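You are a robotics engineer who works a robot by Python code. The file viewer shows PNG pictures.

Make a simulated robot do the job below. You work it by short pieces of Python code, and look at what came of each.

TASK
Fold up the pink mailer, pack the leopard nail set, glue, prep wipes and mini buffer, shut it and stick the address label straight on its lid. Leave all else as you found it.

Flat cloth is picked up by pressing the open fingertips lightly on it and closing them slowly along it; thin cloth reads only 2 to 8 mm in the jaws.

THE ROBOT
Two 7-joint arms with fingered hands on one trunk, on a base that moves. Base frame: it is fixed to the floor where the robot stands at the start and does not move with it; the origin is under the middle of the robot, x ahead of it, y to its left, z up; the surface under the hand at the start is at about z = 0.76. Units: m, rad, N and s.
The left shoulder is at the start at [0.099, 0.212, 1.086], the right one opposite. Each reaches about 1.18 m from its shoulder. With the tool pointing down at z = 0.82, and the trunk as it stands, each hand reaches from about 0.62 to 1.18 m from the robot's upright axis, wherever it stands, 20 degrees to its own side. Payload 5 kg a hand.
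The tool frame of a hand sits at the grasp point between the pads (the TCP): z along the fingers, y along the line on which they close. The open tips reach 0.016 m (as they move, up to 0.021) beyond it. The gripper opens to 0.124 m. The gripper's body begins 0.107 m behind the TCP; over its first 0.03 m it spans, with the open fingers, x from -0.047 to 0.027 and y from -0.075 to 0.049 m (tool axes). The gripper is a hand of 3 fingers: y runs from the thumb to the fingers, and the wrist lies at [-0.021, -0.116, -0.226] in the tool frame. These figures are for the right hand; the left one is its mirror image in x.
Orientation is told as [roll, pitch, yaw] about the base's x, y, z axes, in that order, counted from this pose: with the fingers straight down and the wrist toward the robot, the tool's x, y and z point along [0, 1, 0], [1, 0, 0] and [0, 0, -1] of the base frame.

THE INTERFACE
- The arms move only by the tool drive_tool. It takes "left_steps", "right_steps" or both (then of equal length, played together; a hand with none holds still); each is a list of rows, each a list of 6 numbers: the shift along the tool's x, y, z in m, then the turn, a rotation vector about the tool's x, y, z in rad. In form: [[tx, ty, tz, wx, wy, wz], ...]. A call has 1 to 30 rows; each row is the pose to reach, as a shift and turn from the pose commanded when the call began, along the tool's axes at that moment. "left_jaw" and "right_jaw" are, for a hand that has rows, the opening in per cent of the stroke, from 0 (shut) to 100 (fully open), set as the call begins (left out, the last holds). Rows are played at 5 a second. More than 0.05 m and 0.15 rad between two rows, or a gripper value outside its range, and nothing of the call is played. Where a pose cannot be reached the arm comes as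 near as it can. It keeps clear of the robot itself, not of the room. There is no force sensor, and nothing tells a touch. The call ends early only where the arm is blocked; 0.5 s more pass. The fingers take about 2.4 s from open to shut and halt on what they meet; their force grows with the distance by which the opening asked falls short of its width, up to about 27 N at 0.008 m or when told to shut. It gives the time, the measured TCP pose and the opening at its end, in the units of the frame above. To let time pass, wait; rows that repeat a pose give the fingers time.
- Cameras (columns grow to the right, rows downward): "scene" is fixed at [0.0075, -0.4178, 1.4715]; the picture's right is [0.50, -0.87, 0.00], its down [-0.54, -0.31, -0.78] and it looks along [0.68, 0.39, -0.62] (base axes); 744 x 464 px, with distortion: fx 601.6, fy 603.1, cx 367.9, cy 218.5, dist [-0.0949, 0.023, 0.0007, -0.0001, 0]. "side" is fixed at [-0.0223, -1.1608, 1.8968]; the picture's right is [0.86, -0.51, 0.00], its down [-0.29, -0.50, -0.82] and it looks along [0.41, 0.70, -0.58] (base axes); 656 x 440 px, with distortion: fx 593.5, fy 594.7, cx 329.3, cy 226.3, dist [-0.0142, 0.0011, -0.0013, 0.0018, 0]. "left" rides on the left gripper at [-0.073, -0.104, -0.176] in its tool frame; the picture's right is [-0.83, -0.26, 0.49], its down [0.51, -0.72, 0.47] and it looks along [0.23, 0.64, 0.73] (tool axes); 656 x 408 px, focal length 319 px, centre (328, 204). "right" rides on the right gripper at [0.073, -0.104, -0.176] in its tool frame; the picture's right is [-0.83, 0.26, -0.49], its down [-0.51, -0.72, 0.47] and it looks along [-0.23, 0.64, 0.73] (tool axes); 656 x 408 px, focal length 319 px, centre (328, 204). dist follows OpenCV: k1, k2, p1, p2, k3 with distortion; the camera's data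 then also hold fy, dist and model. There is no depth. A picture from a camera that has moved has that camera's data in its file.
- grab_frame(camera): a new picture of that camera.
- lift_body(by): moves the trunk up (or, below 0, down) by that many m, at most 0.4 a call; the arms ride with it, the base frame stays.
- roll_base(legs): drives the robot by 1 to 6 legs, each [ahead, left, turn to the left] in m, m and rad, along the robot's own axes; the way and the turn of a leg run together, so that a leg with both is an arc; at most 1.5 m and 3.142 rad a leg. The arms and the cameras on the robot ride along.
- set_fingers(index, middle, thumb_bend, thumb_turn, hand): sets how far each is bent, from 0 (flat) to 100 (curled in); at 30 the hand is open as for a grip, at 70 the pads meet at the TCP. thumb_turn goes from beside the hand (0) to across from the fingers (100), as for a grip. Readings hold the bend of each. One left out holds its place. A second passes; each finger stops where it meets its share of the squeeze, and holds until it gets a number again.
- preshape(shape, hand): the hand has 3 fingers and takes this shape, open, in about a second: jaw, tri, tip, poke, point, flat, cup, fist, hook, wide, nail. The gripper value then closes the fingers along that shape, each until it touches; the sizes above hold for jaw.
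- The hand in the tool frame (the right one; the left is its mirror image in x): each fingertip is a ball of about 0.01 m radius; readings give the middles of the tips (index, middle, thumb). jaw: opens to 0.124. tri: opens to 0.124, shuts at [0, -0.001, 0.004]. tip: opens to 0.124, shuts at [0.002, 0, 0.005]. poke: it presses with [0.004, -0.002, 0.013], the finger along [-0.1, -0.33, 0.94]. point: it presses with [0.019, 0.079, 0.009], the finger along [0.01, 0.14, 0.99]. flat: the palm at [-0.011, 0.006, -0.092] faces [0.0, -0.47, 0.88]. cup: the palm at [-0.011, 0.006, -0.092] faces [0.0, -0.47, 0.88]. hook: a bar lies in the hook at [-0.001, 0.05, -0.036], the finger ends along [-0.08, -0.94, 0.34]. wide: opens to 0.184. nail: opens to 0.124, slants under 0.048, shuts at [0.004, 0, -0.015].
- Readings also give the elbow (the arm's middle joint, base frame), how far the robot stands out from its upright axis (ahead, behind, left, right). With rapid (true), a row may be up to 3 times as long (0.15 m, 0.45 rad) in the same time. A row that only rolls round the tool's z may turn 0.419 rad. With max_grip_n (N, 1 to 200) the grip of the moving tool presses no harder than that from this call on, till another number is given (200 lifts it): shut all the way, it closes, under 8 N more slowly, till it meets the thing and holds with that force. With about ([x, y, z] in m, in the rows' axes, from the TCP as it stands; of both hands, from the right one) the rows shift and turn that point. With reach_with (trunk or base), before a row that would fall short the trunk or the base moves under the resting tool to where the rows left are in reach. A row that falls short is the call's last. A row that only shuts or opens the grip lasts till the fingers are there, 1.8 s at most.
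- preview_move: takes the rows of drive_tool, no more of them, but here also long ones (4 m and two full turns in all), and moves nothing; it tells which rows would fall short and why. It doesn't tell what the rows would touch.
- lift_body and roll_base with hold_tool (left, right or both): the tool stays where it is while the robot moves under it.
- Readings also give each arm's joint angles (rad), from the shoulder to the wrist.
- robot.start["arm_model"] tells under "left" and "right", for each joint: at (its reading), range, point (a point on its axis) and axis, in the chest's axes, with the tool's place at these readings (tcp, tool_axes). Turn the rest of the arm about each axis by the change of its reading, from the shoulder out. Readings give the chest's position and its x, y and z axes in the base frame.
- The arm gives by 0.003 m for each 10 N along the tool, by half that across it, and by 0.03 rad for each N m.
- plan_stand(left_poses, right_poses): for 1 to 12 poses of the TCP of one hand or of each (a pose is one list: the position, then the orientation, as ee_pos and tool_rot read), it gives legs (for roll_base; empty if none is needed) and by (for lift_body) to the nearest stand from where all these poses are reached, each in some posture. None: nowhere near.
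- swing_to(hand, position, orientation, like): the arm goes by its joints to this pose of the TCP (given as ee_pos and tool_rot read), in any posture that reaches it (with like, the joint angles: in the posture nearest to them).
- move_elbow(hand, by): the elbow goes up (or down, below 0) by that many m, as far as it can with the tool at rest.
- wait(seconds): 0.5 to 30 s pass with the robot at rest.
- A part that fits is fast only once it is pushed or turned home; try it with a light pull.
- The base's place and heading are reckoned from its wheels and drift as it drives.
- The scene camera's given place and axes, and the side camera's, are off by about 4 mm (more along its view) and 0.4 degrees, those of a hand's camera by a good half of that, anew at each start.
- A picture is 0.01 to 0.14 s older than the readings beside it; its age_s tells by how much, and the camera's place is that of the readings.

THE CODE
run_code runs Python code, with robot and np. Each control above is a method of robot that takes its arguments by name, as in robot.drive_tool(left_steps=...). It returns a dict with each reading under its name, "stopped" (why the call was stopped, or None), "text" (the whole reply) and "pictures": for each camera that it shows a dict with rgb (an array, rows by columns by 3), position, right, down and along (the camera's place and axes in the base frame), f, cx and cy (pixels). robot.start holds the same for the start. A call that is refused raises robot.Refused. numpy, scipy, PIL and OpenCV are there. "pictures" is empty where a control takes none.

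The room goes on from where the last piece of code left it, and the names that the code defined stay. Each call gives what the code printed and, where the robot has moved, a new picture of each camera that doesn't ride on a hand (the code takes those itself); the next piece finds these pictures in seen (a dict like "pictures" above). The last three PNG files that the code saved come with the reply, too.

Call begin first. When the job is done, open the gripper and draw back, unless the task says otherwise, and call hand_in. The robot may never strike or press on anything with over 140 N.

Request:
begin()

```text
The code runs in /workdir/runs/start0.
time: 0.0
left_ee_pos: [0.67, 0.4701, 0.9982]
left_tool_rot: [0.0, 0.0, -0.001]
left_finger_gap: 0.1235
left_shape: jaw
left_bend: [30.0, 30.0, 30.0, 97.0]
left_fingertips: [[-0.0096, 0.0709, 0.0038], [0.0158, 0.0708, 0.0044], [-0.0007, -0.0726, 0.0018]]
left_joint angles: [1.271, 0.911, 0.096, 2.018, 0.986, -1.906, 0.311]
left_elbow: [0.3019, 0.593, 0.8747]
right_ee_pos: [0.703, -0.1513, 1.0081]
right_tool_rot: [0.0, 0.0, 0.001]
right_finger_gap: 0.1237
right_shape: jaw
right_bend: [30.0, 30.0, 30.0, 97.0]
right_fingertips: [[0.009, 0.0711, 0.0043], [-0.0163, 0.0716, 0.0049], [-0.0003, -0.072, 0.0025]]
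right_joint angles: [1.74, 0.634, -0.623, 2.124, 0.867, -2.011, 0.904]
right_elbow: [0.4688, -0.4789, 0.9342]
trunk travel left (down, up): [-0.275, 0.288]
robot x, y, heading: [0.0005, -0.0036, 0.002]
stands out: [0.799, 0.297, 0.684, 0.571]
chest position: [0.0834, 0.0014, 1.0988]
chest axes: [[0.8074, 0.0, -0.59], [0.0, 1.0, 0.0], [0.59, 0.0, 0.8074]]
at 0 s; pictures: scene, side
```

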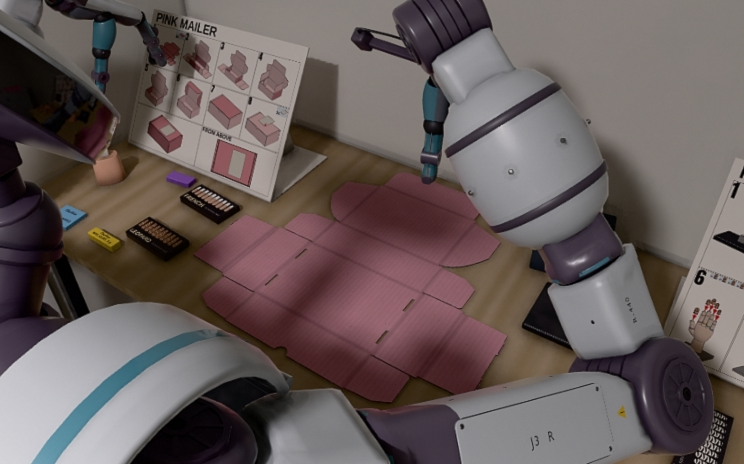

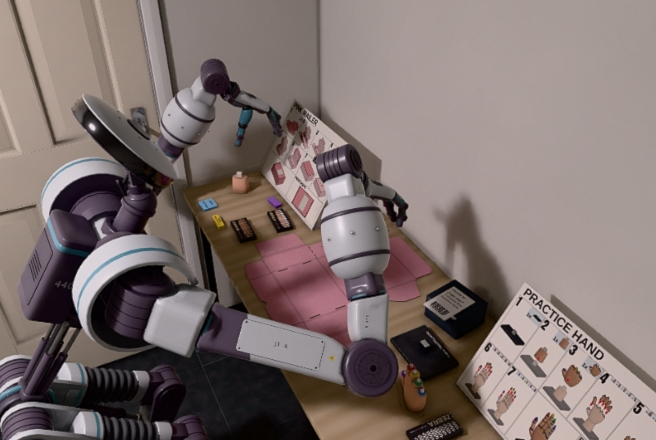

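```python
import numpy as np, cv2, json
from PIL import Image
print(robot.start.keys())
print(robot.start['arm_model'])
def save(name, rgb, scale=1, crop=None):
    im=Image.fromarray(np.asarray(rgb).astype(np.uint8))
    if crop: im=im.crop(crop)
    if scale!=1: im=im.resize((int(im.width*scale),int(im.height*scale)),Image.LANCZOS)
    im.save(name)
for c in ['left','right']:
    r=robot.grab_frame(camera=c)
    p=r['pictures'][c]
    print({k:v for k,v in p.items() if k!='rgb'})
    save(c+'.png',p['rgb'],2)
p=robot.start['pictures']['scene']
print({k:v for k,v in p.items() if k!='rgb'})
save('card.png',p['rgb'],5,(120,0,330,210))
```

```text
dict_keys(['stopped', 'text', 'time', 'left_ee_pos', 'left_tool_rot', 'left_finger_gap', 'left_shape', 'left_bend', 'left_fingertips', 'left_joint angles', 'left_elbow', 'right_ee_pos', 'right_tool_rot', 'right_finger_gap', 'right_shape', 'right_bend', 'right_fingertips', 'right_joint angles', 'right_elbow', 'trunk travel left (down, up)', 'robot x, y, heading', 'stands out', 'chest position', 'chest axes', 'pictures', 'arm_model'])
{'left': {'at': [1.27077, 0.91106, 0.09599, 2.01778, 0.98541, -1.90538, 0.31084], 'range': [[-1.15192, 2.96706], [-0.40143, 2.56563], [-2.56563, 2.56563], [0.03491, 2.51327], [-2.86234, 2.86234], [-2.00713, 2.00713], [-3.00197, 3.00197]], 'point': [[0.02, 0.1279, 0.0], [0.02, 0.2117, 0.0], [0.104, 0.3251, -0.026], [0.3081, 0.5919, -0.0517], [0.323, 0.5776, 0.0927], [0.307, 0.491, 0.3797], [0.3596, 0.4909, 0.3638]], 'axis': [[0.0, -1.0, 0.0], [0.2955, 0.0, 0.9554], [-0.5855, -0.7902, 0.1811], [0.7798, -0.6101, -0.1408], [0.0531, 0.2885, -0.956], [-0.0891, -0.9522, -0.2923], [-0.9569, 0.0004, 0.2904]], 'slides': [False, False, False, False, False, False, False], 'tcp': [0.5335, 0.4695, 0.2658], 'tool_axes':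 [[0.0003, 1.0, -0.0004], [0.8078, 0.0, 0.5895], [0.5895, -0.0005, -0.8078]]}, 'right': {'at': [1.73992, 0.63286, -0.62343, 2.12424, 0.86795, -2.0101, 0.90426], 'range': [[-1.15192, 2.96706], [-0.40143, 2.56563], [-2.56563, 2.56563], [0.03491, 2.51327], [-2.86234, 2.86234], [-2.00713, 2.00713], [-3.00197, 3.00197]], 'point': [[0.02, -0.128, 0.0], [0.02, -0.2117, 0.0], [0.1341, -0.2966, 0.0195], [0.4075, -0.4778, 0.0958], [0.4011, -0.3865, 0.2092], [0.3277, -0.1728, 0.4071], [0.3804, -0.1728, 0.3911]], 'axis': [[0.0, -1.0, 0.0], [0.1684, 0.0, -0.9857], [0.7948, -0.5915, 0.1358], [-0.5717, -0.6546, 0.4947], [-0.2444, 0.7114, 0.6589], [0.2281, -0.6183, 0.7521], [0.9569, -0.0001, -0.2903]], 'slides': [False, False, False, False, False, False, False], 'tcp': [0.5542, -0.1515, 0.2932], 'tool_axes': [[0.0001, 1.0, 0.0001], [0.8077, -0.0002, 0.5896], [0.5896, 0.0, -0.8077]]}}
{'position': array([0.5666, 0.3965, 1.1744]), 'right': array([-0.2617, -0.8298, -0.4929]), 'down': array([-0.7215,  0.5074, -0.471 ]), 'along': array([ 0.641 ,  0.2324, -0.7315]), 'f': 319.4, 'cx': 328.0, 'cy': 204.0, 'age_s': 0.046}
{'position': array([ 0.5991, -0.078 ,  1.1837]), 'right': array([ 0.2615, -0.8294,  0.4937]), 'down': array([-0.722 , -0.5076, -0.4702]), 'along': array([ 0.6406, -0.2335, -0.7315]), 'f': 319.4, 'cx': 328.0, 'cy': 204.0, 'age_s': 0.03}
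{'position': array([ 0.0075, -0.4178,  1.4715]), 'right': array([ 0.4967, -0.8679,  0.    ]), 'down': array([-0.5425, -0.3105, -0.7806]), 'along': array([ 0.6775,  0.3878, -0.625 ]), 'f': 601.6, 'cx': 367.9, 'cy': 218.5, 'fy': 603.1, 'dist': array([-0.0949,  0.023 ,  0.0007, -0.0001,  0.    ]), 'model': 'radial', 'age_s': 0.055}
at 0 s; pictures: left.png, right.png, card.png
```

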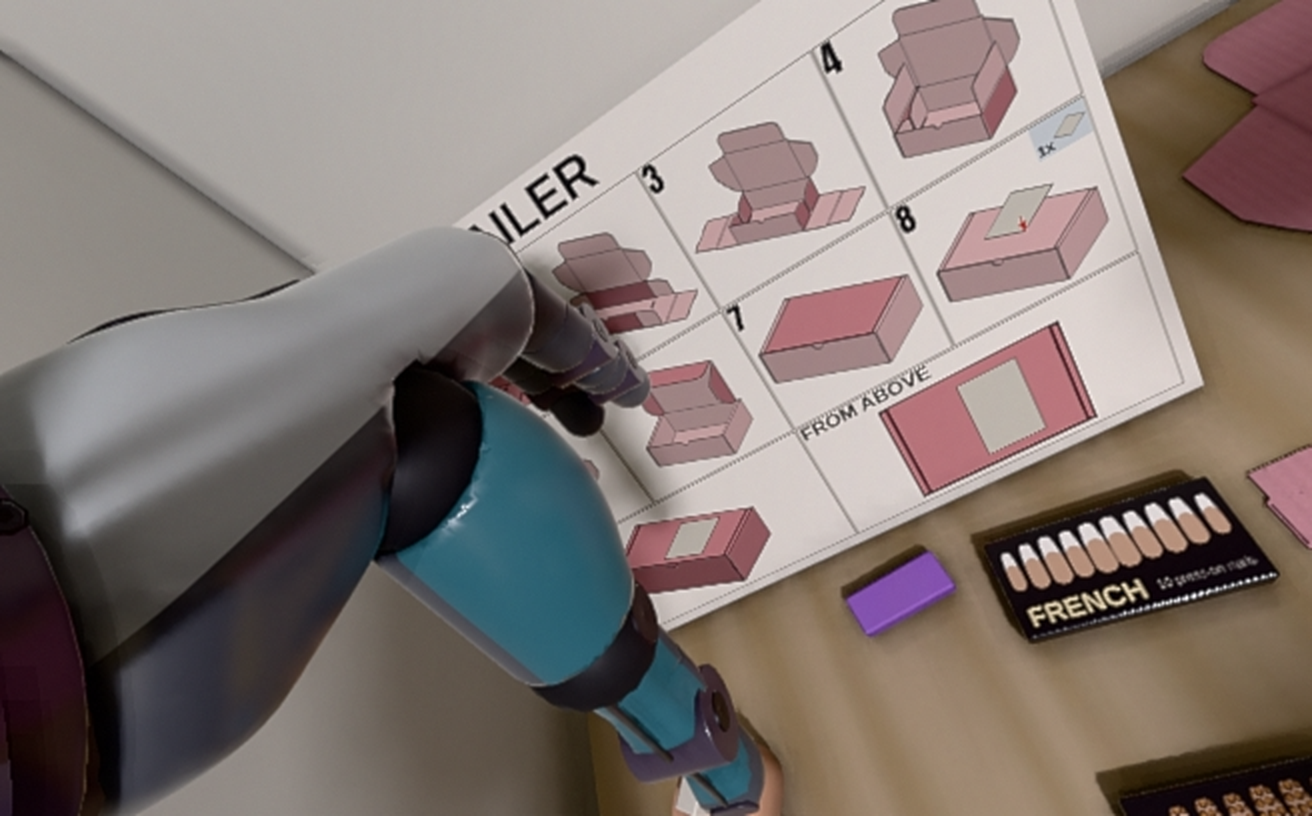

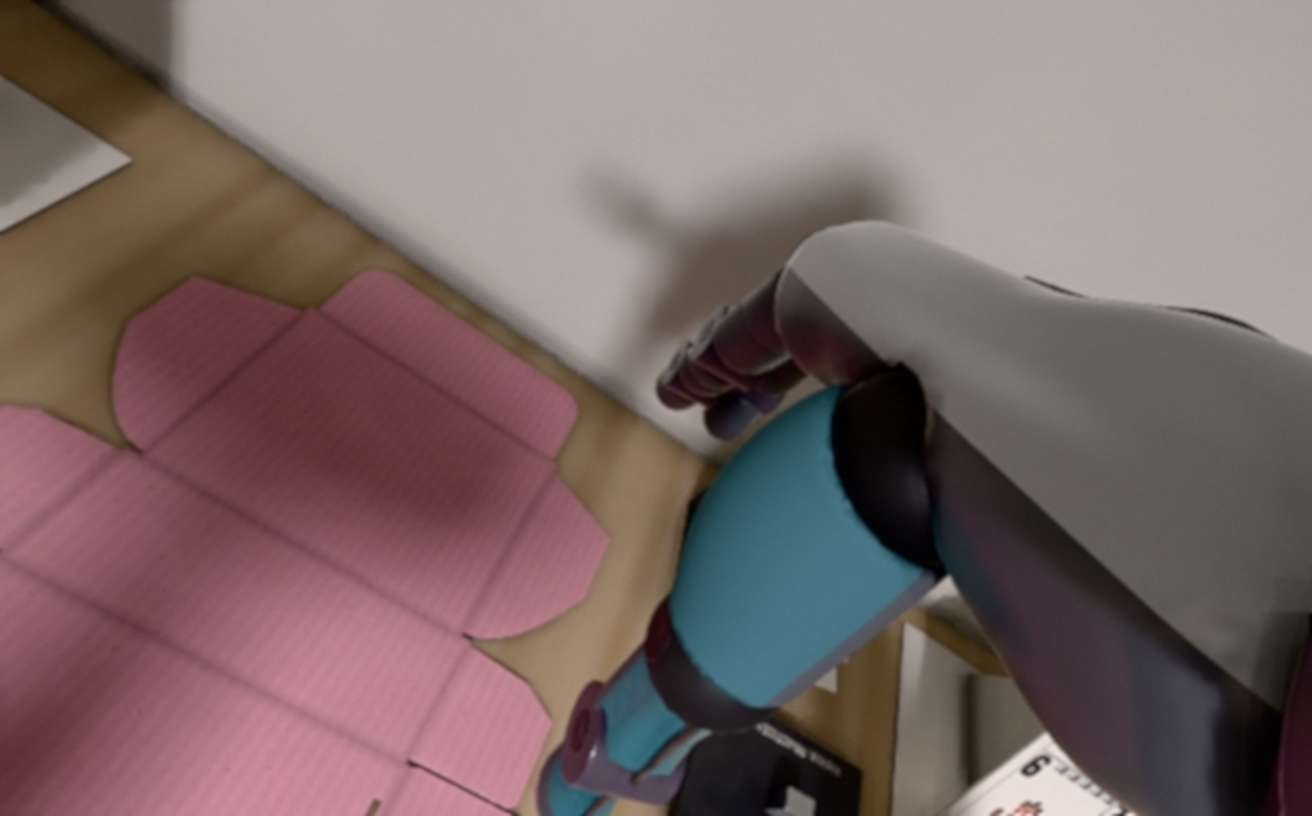

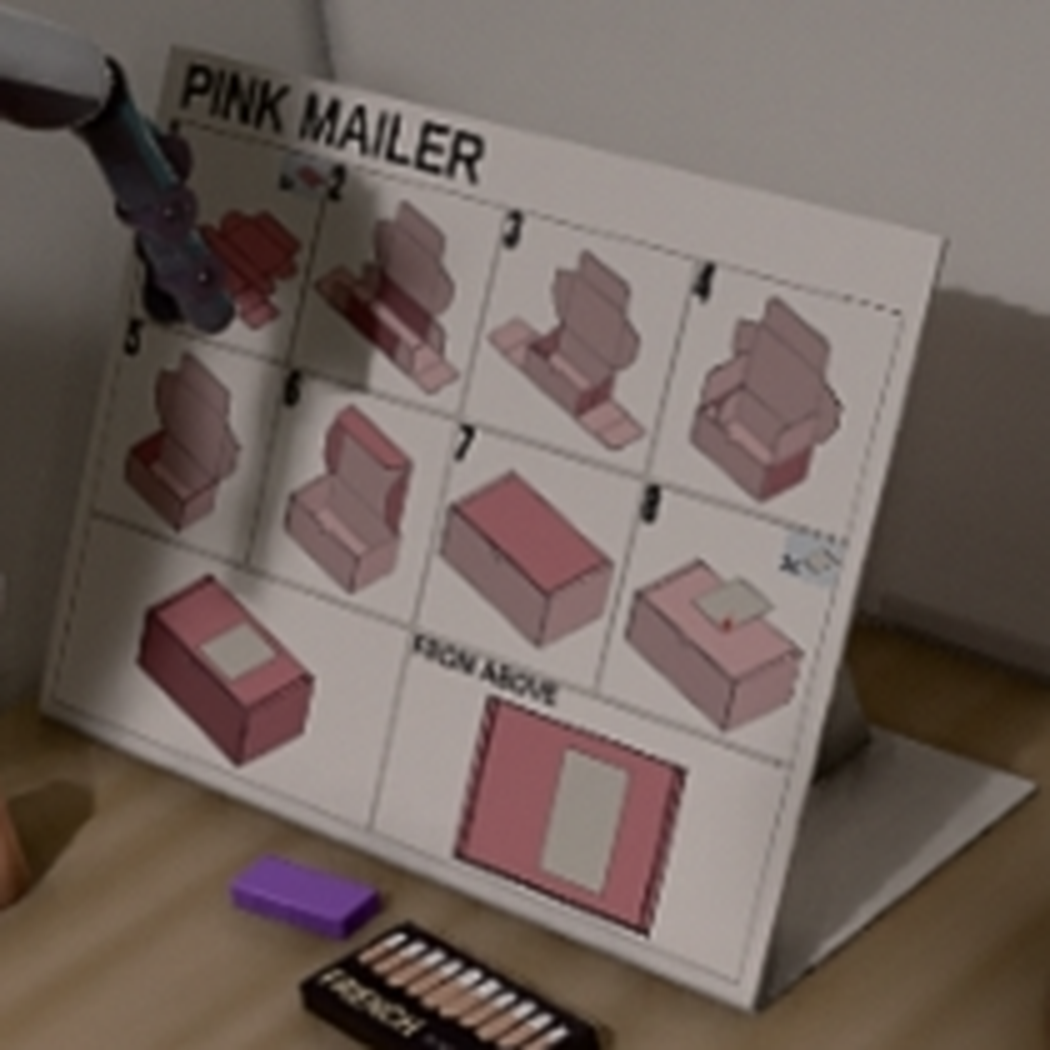

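```python
from scipy.spatial.transform import Rotation as Rot, Slerp
import time
R0=np.array([[0,1,0],[1,0,0],[0,0,-1.]]).T
def rpy2R(rpy): return Rot.from_euler('xyz',rpy).as_matrix()@R0
def R2rpy(R): return Rot.from_matrix(R@R0.T).as_euler('xyz')
def Rx(a): return Rot.from_euler('x',a,degrees=True).as_matrix()
def Ry(a): return Rot.from_euler('y',a,degrees=True).as_matrix()
def Rz(a): return Rot.from_euler('z',a,degrees=True).as_matrix()
np.set_printoptions(precision=4,suppress=True,linewidth=160)
S={'last':robot.start}
def meas(h):
    r=S['last']; return np.array(r[h+'_ee_pos'],float), rpy2R(r[h+'_tool_rot'])
CMD={h:meas(h) for h in ['left','right']}
def ray(p,uv):
    uv=np.array(uv,float).reshape(-1,1,2)
    K=np.array([[p['f'],0,p['cx']],[0,p.get('fy',p['f']),p['cy']],[0,0,1]])
    d=np.array(p.get('dist',[0,0,0,0,0]),float)
    n=cv2.undistortPoints(uv,K,d).reshape(-1,2)
    v=n[:,:1]*np.array(p['right'])+n[:,1:]*np.array(p['down'])+np.array(p['along'])
    return v/np.linalg.norm(v,axis=1,keepdims=True)
def onz(p,uv,z):
    v=ray(p,uv); o=np.array(p['position'])
    t=(z-o[2])/v[:,2]
    return o+v*t[:,None]
def proj(p,P):
    P=np.array(P,float).reshape(-1,3)-np.array(p['position'])
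    M=np.array([p['right'],p['down'],p['along']])
    c=P@M.T
    K=np.array([[p['f'],0,p['cx']],[0,p.get('fy',p['f']),p['cy']],[0,0,1]])
    d=np.array(p.get('dist',[0,0,0,0,0]),float)
    uv,_=cv2.projectPoints(c,np.zeros(3),np.zeros(3),K,d)
    return uv.reshape(-1,2)
def tri(obs):
    A=np.zeros((3,3));b=np.zeros(3)
    for p,uv in obs:
        v=ray(p,uv)[0];o=np.array(p['position']);M=np.eye(3)-np.outer(v,v);A+=M;b+=M@o
    X=np.linalg.solve(A,b)
    return X,[float(np.linalg.norm(np.cross(X-np.array(p['position']),ray(p,uv)[0]))) for p,uv in obs]
def ortho(p,z,xr,yr,res=0.001,grid=0.05):
    # top view: up = +x, left = +y
    xs=np.arange(xr[1],xr[0],-res); ys=np.arange(yr[1],yr[0],-res)
    X,Y=np.meshgrid(xs,ys,indexing='ij')
    P=np.stack([X,Y,np.full_like(X,z)],-1).reshape(-1,3)-np.array(p['position'])
    c=P@np.array([p['right'],p['down'],p['along']]).T
    x=c[:,0]/c[:,2];y=c[:,1]/c[:,2]
    d=np.array(p.get('dist',[0,0,0,0,0]),float); r2=x*x+y*y
    k=1+d[0]*r2+d[1]*r2**2+d[4]*r2**3
    xd=x*k+2*d[2]*x*y+d[3]*(r2+2*x*x); yd=y*k+d[2]*(r2+2*y*y)+2*d[3]*x*y
    u=(xd*p['f']+p['cx']); v=(yd*p.get('fy',p['f'])+p['cy'])
    u[c[:,2]<=0]=-1
    im=cv2.remap(np.ascontiguousarray(p['rgb']).astype(np.uint8),u.reshape(X.shape).astype(np.float32),v.reshape(X.shape).astype(np.float32),cv2.INTER_CUBIC)
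    if grid:
        for gx in np.arange(np.ceil(xr[0]/grid)*grid,xr[1],grid):
            r=int(round((xr[1]-gx)/res)); cv2.line(im,(0,r),(12,r),(255,255,0),1); cv2.putText(im,'%.2f'%gx,(14,r+4),0,0.4,(255,255,0),1)
            for gy in np.arange(np.ceil(yr[0]/grid)*grid,yr[1],grid):
                cc=int(round((yr[1]-gy)/res)); cv2.drawMarker(im,(cc,r),(0,255,255),cv2.MARKER_CROSS,5,1)
        for gy in np.arange(np.ceil(yr[0]/grid)*grid,yr[1],grid):
            cc=int(round((yr[1]-gy)/res)); cv2.line(im,(cc,0),(cc,12),(255,255,0),1); cv2.putText(im,'%.2f'%gy,(cc-16,24),0,0.4,(255,255,0),1)
    return im
sp=robot.start['pictures']
save('o1.png',ortho(sp['scene'],0.76,(0.3,1.05),(-0.6,0.7)))
save('o2.png',ortho(sp['side'],0.76,(0.3,1.05),(-0.8,0.7)))
save('side.png',sp['side']['rgb'],3,(160,130,560,440))
```

```text
at 0 s; pictures: o1.png, o2.png, side.png
```

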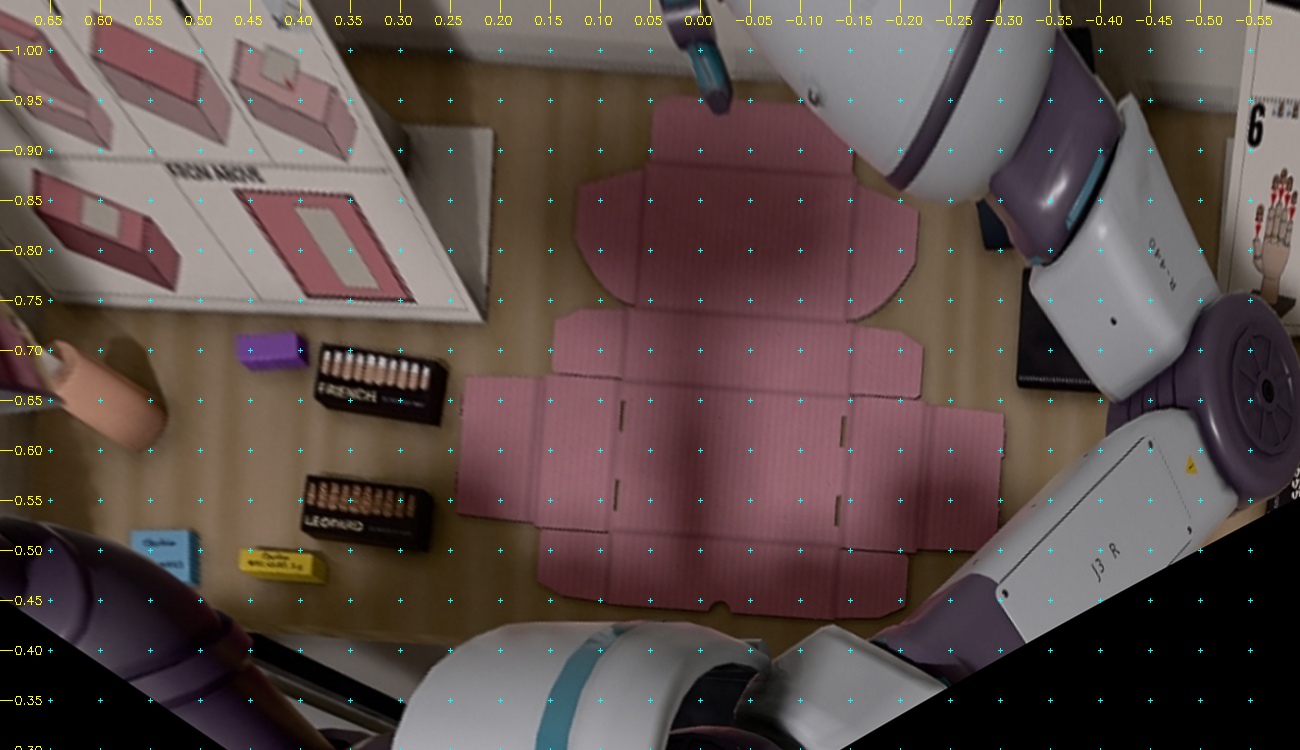

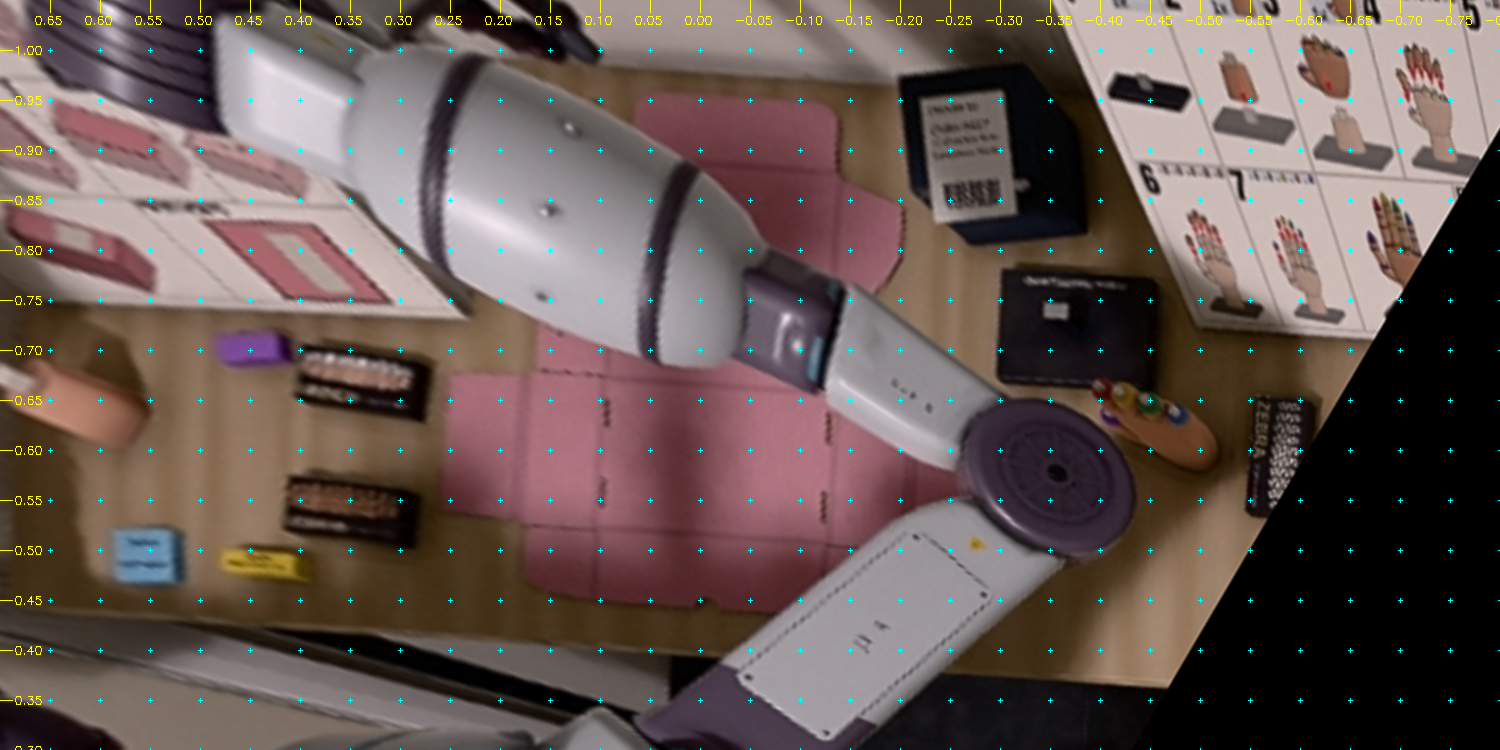

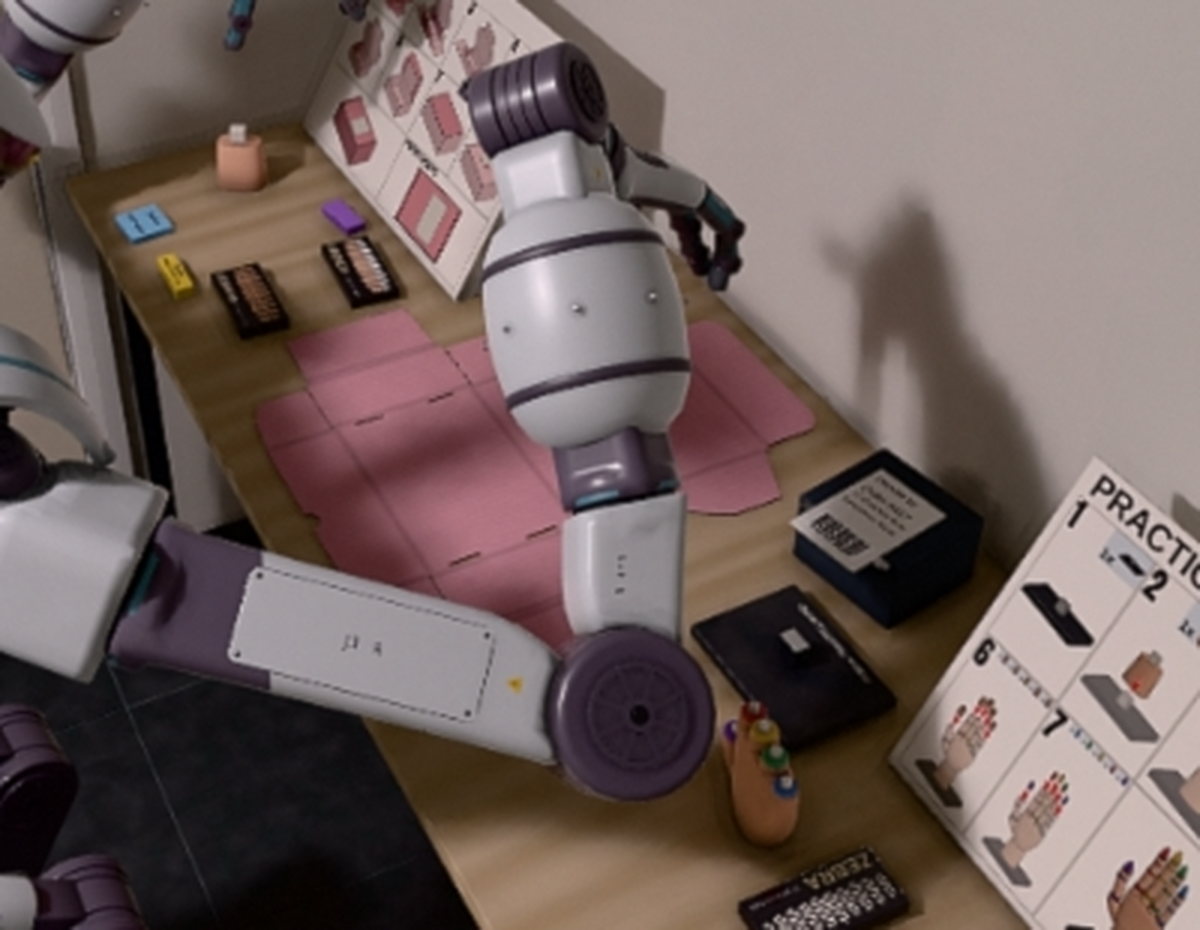

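```python
def upd(r):
    S['last']=r; return r
def interp(p0,Ra,wps,step=0.03,astep=0.12):
    out=[]
    for (p1,Rb) in wps:
        p1=np.array(p1,float)
        rv=Rot.from_matrix(Ra.T@Rb).as_rotvec()
        n=max(1,int(np.ceil(np.linalg.norm(p1-p0)/step-1e-6)),int(np.ceil(np.linalg.norm(rv)/astep-1e-6)))
        for i in range(1,n+1):
            t=i/n; out.append((p0+(p1-p0)*t, Ra@Rot.from_rotvec(rv*t).as_matrix()))
        p0,Ra=p1,Rb
    return out
def rows_of(h,poses,base=None):
    p0,Ra=base or CMD[h]
    return [list(map(float,np.r_[Ra.T@(p-p0),Rot.from_matrix(Ra.T@R).as_rotvec()])) for p,R in poses]
def status(hs=('left','right')):
    r=S['last']
    for h in hs:
        p,R=meas(h); pc,Rc=CMD[h]
        print(h,'pos',p,'rpy',np.degrees(R2rpy(R)).round(1),'err mm',((p-pc)*1000).round(1),'ang',np.degrees(Rot.from_matrix(R@Rc.T).as_rotvec()).round(1),'gap',r[h+'_finger_gap'],'q',r[h+'_joint angles'])
def play(L=None,Rr=None,lj=None,rj=None,quiet=False,**kw):
    # L, Rr: lists of absolute poses, one per row
    n=max(len(L or []),len(Rr or []))
    if L: L=L+[L[-1]]*(n-len(L))
    if Rr: Rr=Rr+[Rr[-1]]*(n-len(Rr))
    i=0
    while i<n:
        j=min(n,i+30); a=dict(kw)
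        if L:
            a['left_steps']=rows_of('left',L[i:j])
            if lj is not None and i==0: a['left_jaw']=lj
        if Rr:
            a['right_steps']=rows_of('right',Rr[i:j])
            if rj is not None and i==0: a['right_jaw']=rj
        r=upd(robot.drive_tool(**a))
        if L: CMD['left']=L[j-1]
        if Rr: CMD['right']=Rr[j-1]
        if r['stopped']:
            print('STOPPED:',r['stopped']); status([h for h,x in (('left',L),('right',Rr)) if x])
            if L: CMD['left']=meas('left')
            if Rr: CMD['right']=meas('right')
            return False
        i=j
    if not quiet: status([h for h,x in (('left',L),('right',Rr)) if x])
    return True
def go(h,wps,jaw=None,step=0.03,astep=0.12,**kw):
    if isinstance(wps,tuple): wps=[wps]
    P=interp(*CMD[h],wps,step,astep)
    return play(L=P,lj=jaw,**kw) if h=='left' else play(Rr=P,rj=jaw,**kw)
def sync(h): CMD[h]=meas(h)
def prev(h,wps):
    if isinstance(wps,tuple): wps=[wps]
    r=robot.preview_move(**{h+'_steps':rows_of(h,wps)})
    return r['text']
PIC={}
def grab(c,name=None,scale=2):
    p=robot.grab_frame(camera=c)['pictures'][c]
    PIC[name or c]=p
    if scale: save((name or c)+'.png',p['rgb'],scale)
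    return p
print(prev('left',(np.array([0.58,0.50,1.0]),rpy2R([0,-0.2,0]))))
print(prev('left',(np.array([0.58,0.55,1.0]),rpy2R([0,0,0]))))
print(prev('right',(np.array([0.62,-0.45,1.0]),rpy2R([0,0,0]))))
```

```text
every row is in reach
left fingertips at the last pose, as now bent (base frame): [[0.651, 0.49, 1.01], [0.651, 0.515, 1.009], [0.51, 0.499, 0.984]]
every row is in reach
left fingertips at the last pose, as now bent (base frame): [[0.651, 0.54, 0.996], [0.651, 0.565, 0.995], [0.508, 0.549, 0.998]]
every row is in reach
right fingertips at the last pose, as now bent (base frame): [[0.691, -0.441, 0.996], [0.692, -0.466, 0.995], [0.548, -0.45, 0.998]]
at 0 s; pictures: scene, side
```

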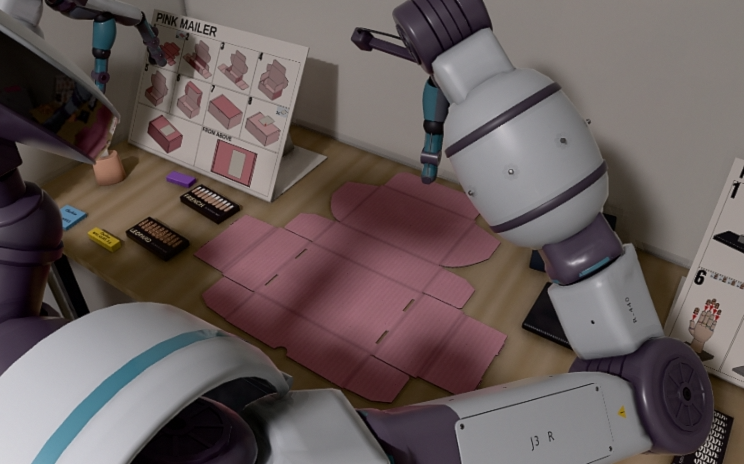

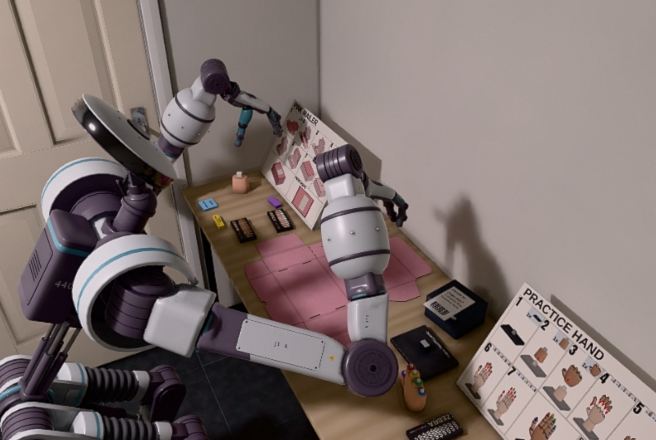

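```python
go('left',(np.array([0.58,0.50,1.0]),rpy2R([0,0,0.35])))
p=grab('left','card1',2.2)
go('right',(np.array([0.66,-0.42,1.03]),rpy2R([0,0,-0.1])))
p=grab('right','disp1',2)
```

```text
left pos [0.5823 0.4899 1.0028] rpy [ 0.1 -0.1 19.6] err mm [  2.3 -10.1   2.8] ang [ 0.1 -0.1 -0.5] gap 0.1235 q [0.939, 1.182, 0.302, 2.227, 1.07, -1.862, 0.74]
right pos [ 0.6603 -0.4167  1.0272] rpy [ 0.3  0.1 -5.5] err mm [ 0.3  3.3 -2.8] ang [0.3 0.  0.2] gap 0.1238 q [1.705, 1.307, -0.599, 2.101, 1.244, -1.599, 0.74]
at 4 s; pictures: scene, side, card1.png, disp1.png
```

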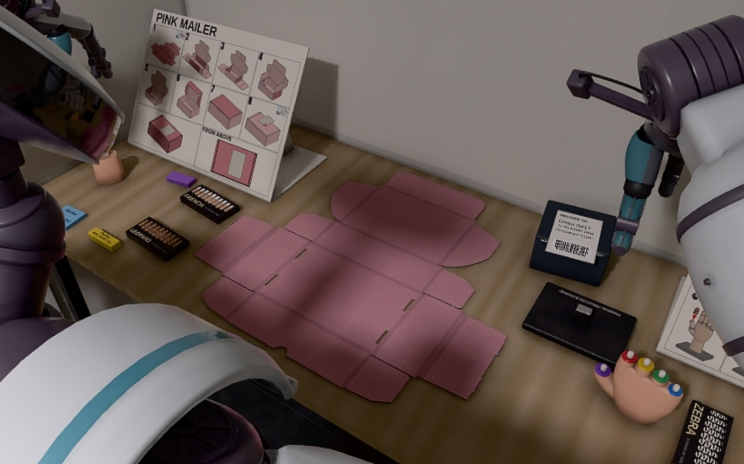

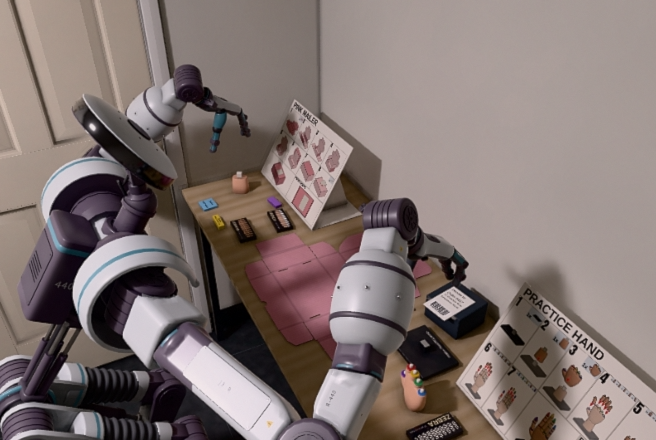

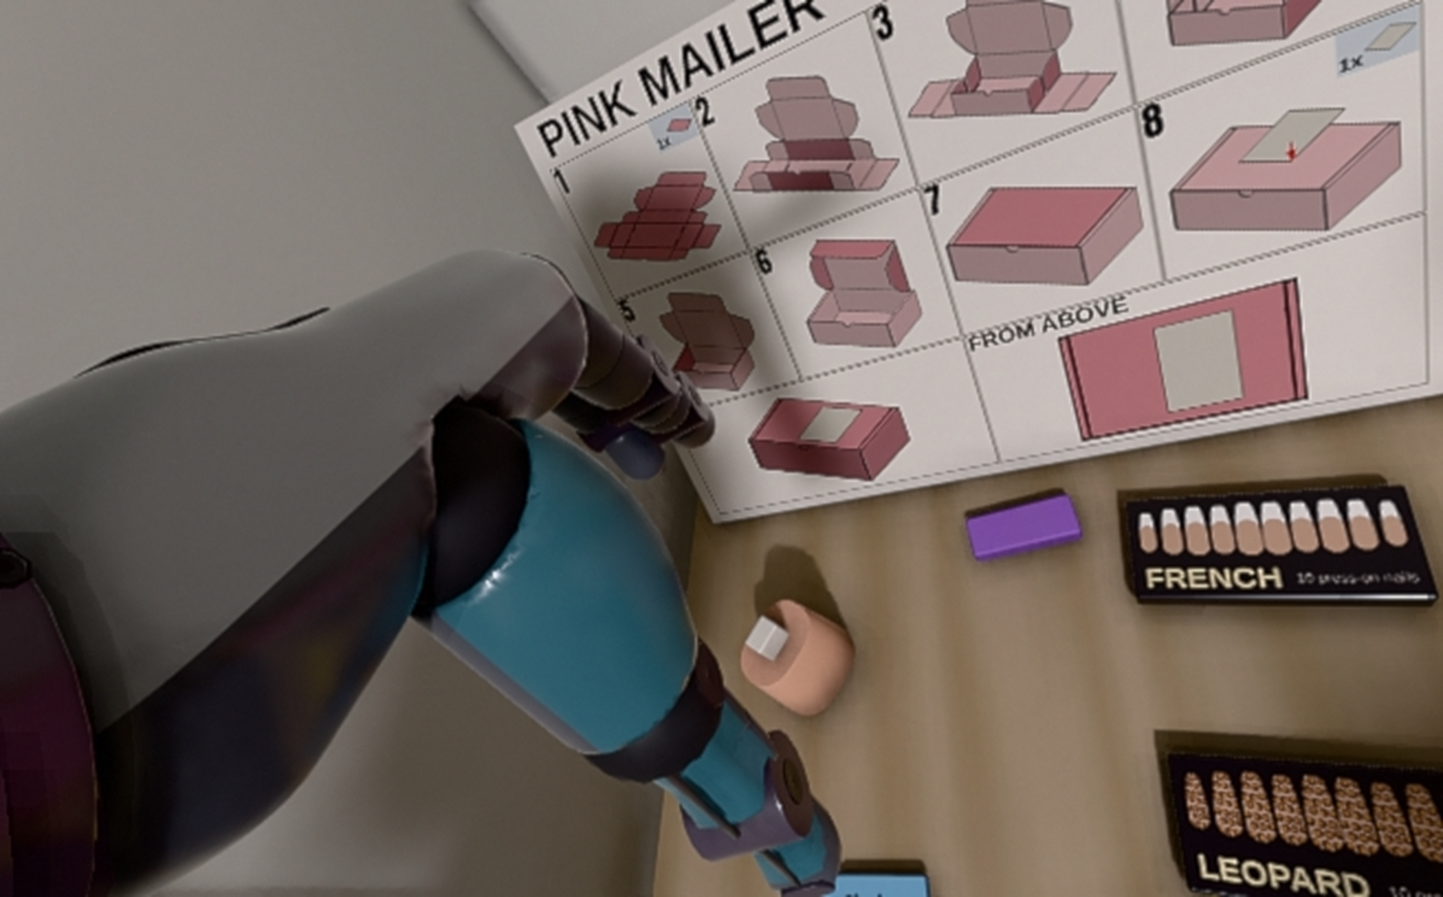

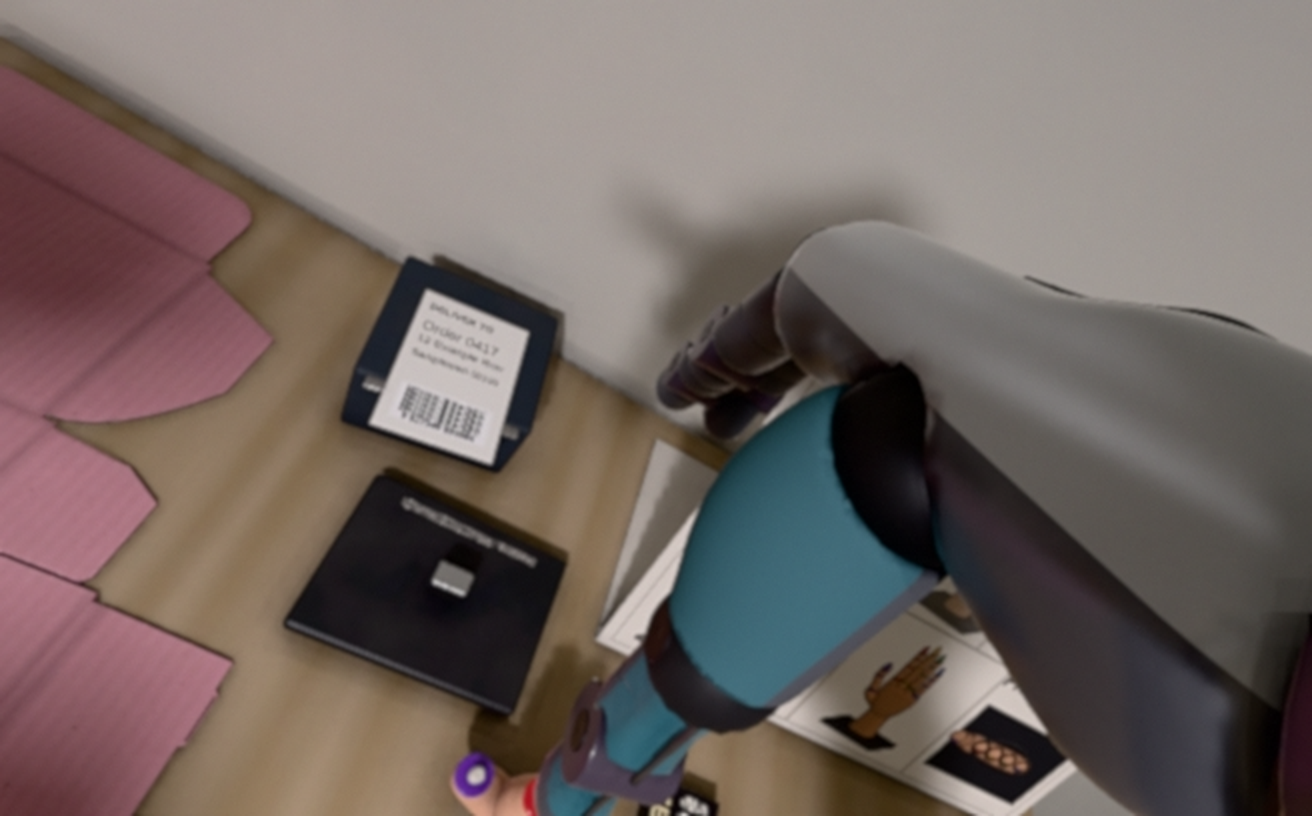

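```python
print(S['last']['text'])
r=upd(robot.wait(seconds=0.5)); print(r['text'])
p=PIC['card1']
print(onz(p,np.array([[655,880],[700,500]])/2.2,0.76))
sd=seen['side']
print(onz(sd,[[214,348],[218,300],[186,190],[262,171]],0.0), onz(sd,[[183,189],[262,171]],0.76))
save('side.png',sd['rgb'],2)
```

```text
time: 4.5
left_ee_pos: [0.5803, 0.4922, 1.0014]
left_tool_rot: [0.005, 0.002, 0.349]
left_finger_gap: 0.1235
left_shape: jaw
left_bend: [30.0, 30.0, 30.0, 97.0]
left_fingertips: [[-0.0096, 0.0709, 0.0038], [0.0158, 0.0708, 0.0044], [-0.0007, -0.0726, 0.0018]]
left_joint angles: [0.941, 1.185, 0.291, 2.225, 1.066, -1.864, 0.745]
left_elbow: [0.1857, 0.6614, 0.9393]
right_ee_pos: [0.6603, -0.4167, 1.0272]
right_tool_rot: [0.005, 0.001, -0.096]
right_finger_gap: 0.1238
right_shape: jaw
right_bend: [30.0, 30.0, 30.0, 97.0]
right_fingertips: [[0.009, 0.0711, 0.0043], [-0.0163, 0.0716, 0.0049], [-0.0003, -0.072, 0.0025]]
right_joint angles: [1.705, 1.307, -0.599, 2.101, 1.244, -1.599, 0.74]
right_elbow: [0.2405, -0.6652, 1.0483]
right joints allow a turn about the tool's z of: [1.571, -3.142]
trunk travel left (down, up): [-0.275, 0.288]
robot x, y, heading: [0.0005, -0.001, 0.002]
stands out: [0.756, 0.297, 0.749, 0.762]
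chest position: [0.0835, -0.0029, 1.0992]
chest axes: [[0.808, 0.002, -0.5892], [0.0001, 1.0, 0.0034], [0.5892, -0.0028, 0.808]]
time: 5.0
left_ee_pos: [0.5802, 0.4922, 1.0014]
left_tool_rot: [0.005, 0.002, 0.349]
left_finger_gap: 0.1235
left_shape: jaw
left_bend: [30.0, 30.0, 30.0, 97.0]
left_fingertips: [[-0.0096, 0.0709, 0.0038], [0.0158, 0.0708, 0.0044], [-0.0007, -0.0726, 0.0018]]
left_joint angles: [0.941, 1.185, 0.291, 2.225, 1.066, -1.864, 0.745]
left_elbow: [0.1857, 0.6614, 0.9393]
right_ee_pos: [0.6602, -0.4169, 1.0273]
right_tool_rot: [0.005, 0.001, -0.097]
right_finger_gap: 0.1238
right_shape: jaw
right_bend: [30.0, 30.0, 30.0, 97.0]
right_fingertips: [[0.009, 0.0711, 0.0043], [-0.0163, 0.0716, 0.0049], [-0.0003, -0.072, 0.0025]]
right_joint angles: [1.705, 1.307, -0.599, 2.101, 1.244, -1.599, 0.74]
right_elbow: [0.2397, -0.665, 1.0474]
trunk travel left (down, up): [-0.275, 0.288]
robot x, y, heading: [0.0005, -0.001, 0.002]
stands out: [0.755, 0.297, 0.749, 0.762]
chest position: [0.0835, -0.0029, 1.0992]
chest axes: [[0.808, 0.0019, -0.5892], [0.0001, 1.0, 0.0034], [0.5892, -0.0028, 0.808]]
[[0.5098 0.6718 0.76  ]
 [0.7675 0.6541 0.76  ]]
[[ 0.4523  0.6179  0.    ]
 [ 0.5817  0.8936 -0.    ]
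 [ 0.783   1.9106  0.    ]
 [ 1.2778  1.8834  0.    ]] [[0.4532 0.6921 0.76  ]
 [0.7569 0.6637 0.76  ]]
at 5 s; pictures: scene, side, side.png
```

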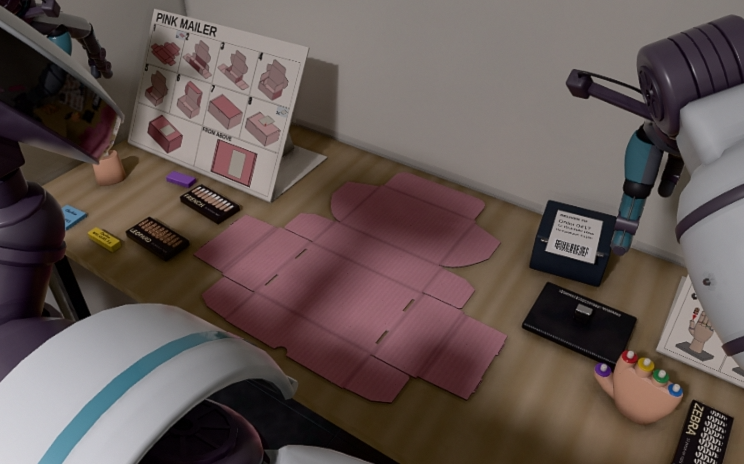

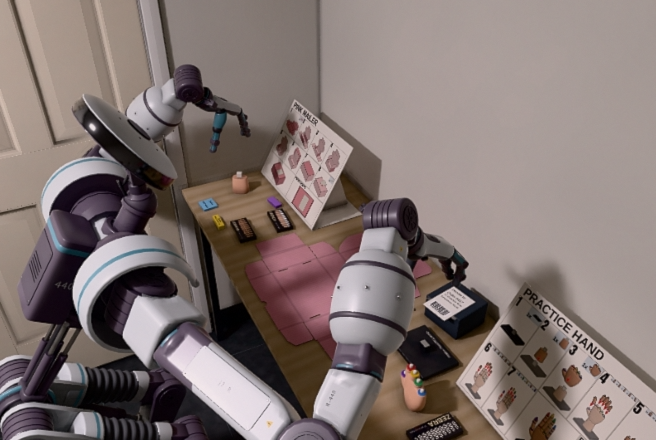

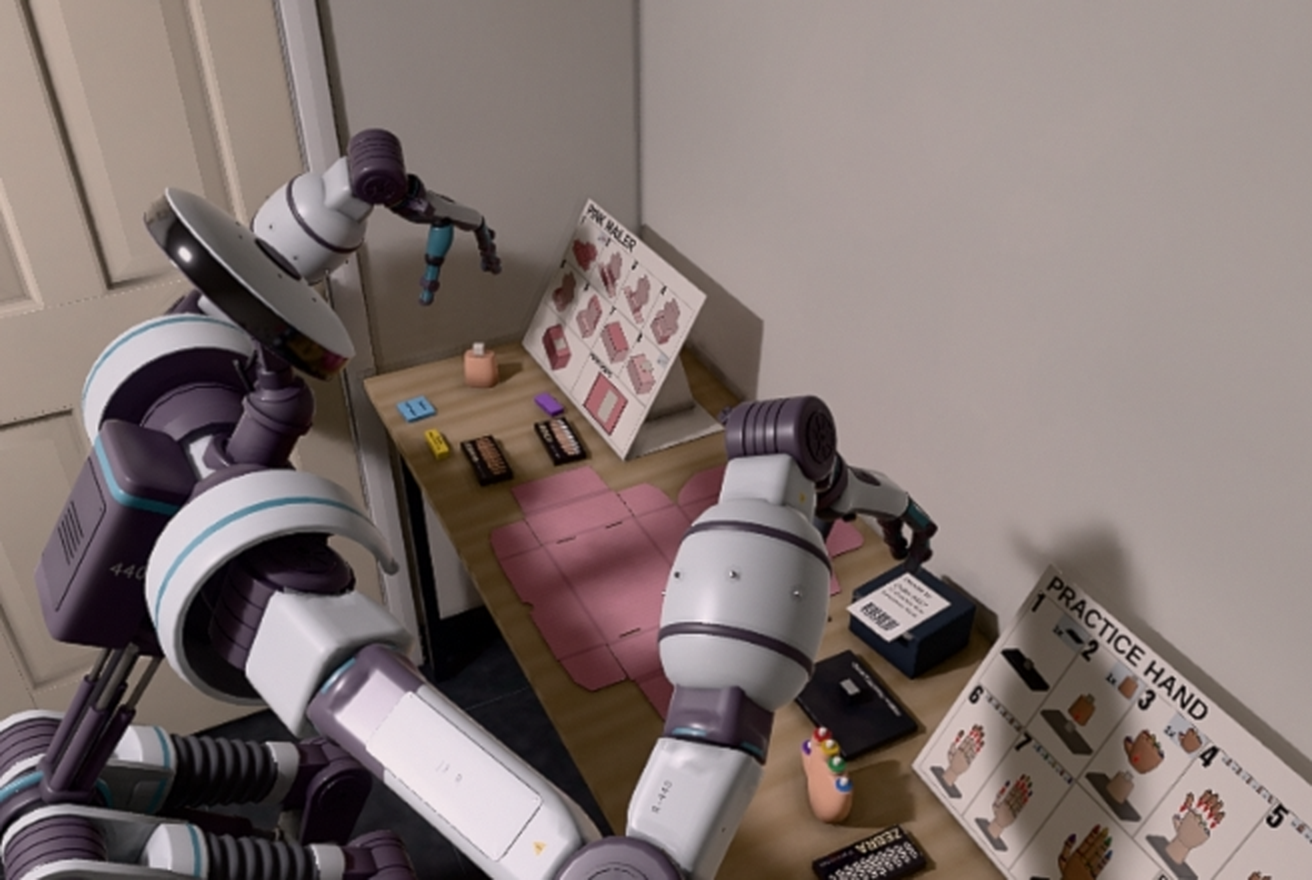

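```python
go('left',(np.array([0.62,0.36,1.02]),rpy2R([0,0,0.0])))
print(S['last']['text'])
p=grab('left','l2',2)
```

```text
STOPPED: stopped in row 2 (left hand): the arm was blocked; the commanded pose is now the measured one
left pos [0.582 0.492 0.996] rpy [-0.4  0.3 19.4] err mm [-38. 132. -24.] ang [-0.5  0.3 19.4] gap 0.1235 q [0.998, 1.1, 0.281, 2.229, 1.018, -1.936, 0.702]
time: 6.6
left_ee_pos: [0.582, 0.492, 0.996]
left_tool_rot: [-0.007, 0.006, 0.339]
left_finger_gap: 0.1235
left_shape: jaw
left_bend: [30.0, 30.0, 30.0, 97.0]
left_fingertips: [[-0.0096, 0.0709, 0.0038], [0.0163, 0.0725, 0.005], [-0.0007, -0.0726, 0.0018]]
left_joint angles: [0.998, 1.1, 0.281, 2.229, 1.018, -1.936, 0.702]
left_elbow: [0.2044, 0.6453, 0.908]
right_ee_pos: [0.6616, -0.4113, 1.0295]
right_tool_rot: [0.0, 0.002, -0.096]
right_finger_gap: 0.1238
right_shape: jaw
right_bend: [30.0, 30.0, 30.0, 97.0]
right_fingertips: [[0.009, 0.0711, 0.0043], [-0.0163, 0.0716, 0.0049], [-0.0003, -0.072, 0.0025]]
right_joint angles: [1.703, 1.307, -0.599, 2.101, 1.243, -1.599, 0.74]
right_elbow: [0.2411, -0.6689, 1.0467]
left joints allow a turn about the tool's z of: [2.443, -0.524]
trunk travel left (down, up): [-0.277, 0.286]
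robot x, y, heading: [-0.0018, 0.0021, 0.0]
stands out: [0.756, 0.296, 0.737, 0.758]
chest position: [0.0832, 0.0005, 1.1001]
chest axes: [[0.8078, -0.0002, -0.5894], [-0.0001, 1.0, -0.0005], [0.5894, 0.0004, 0.8078]]
stopped in row 2 (left hand): the arm was blocked; the commanded pose is now the measured one
at 7 s; pictures: scene, side, l2.png
```

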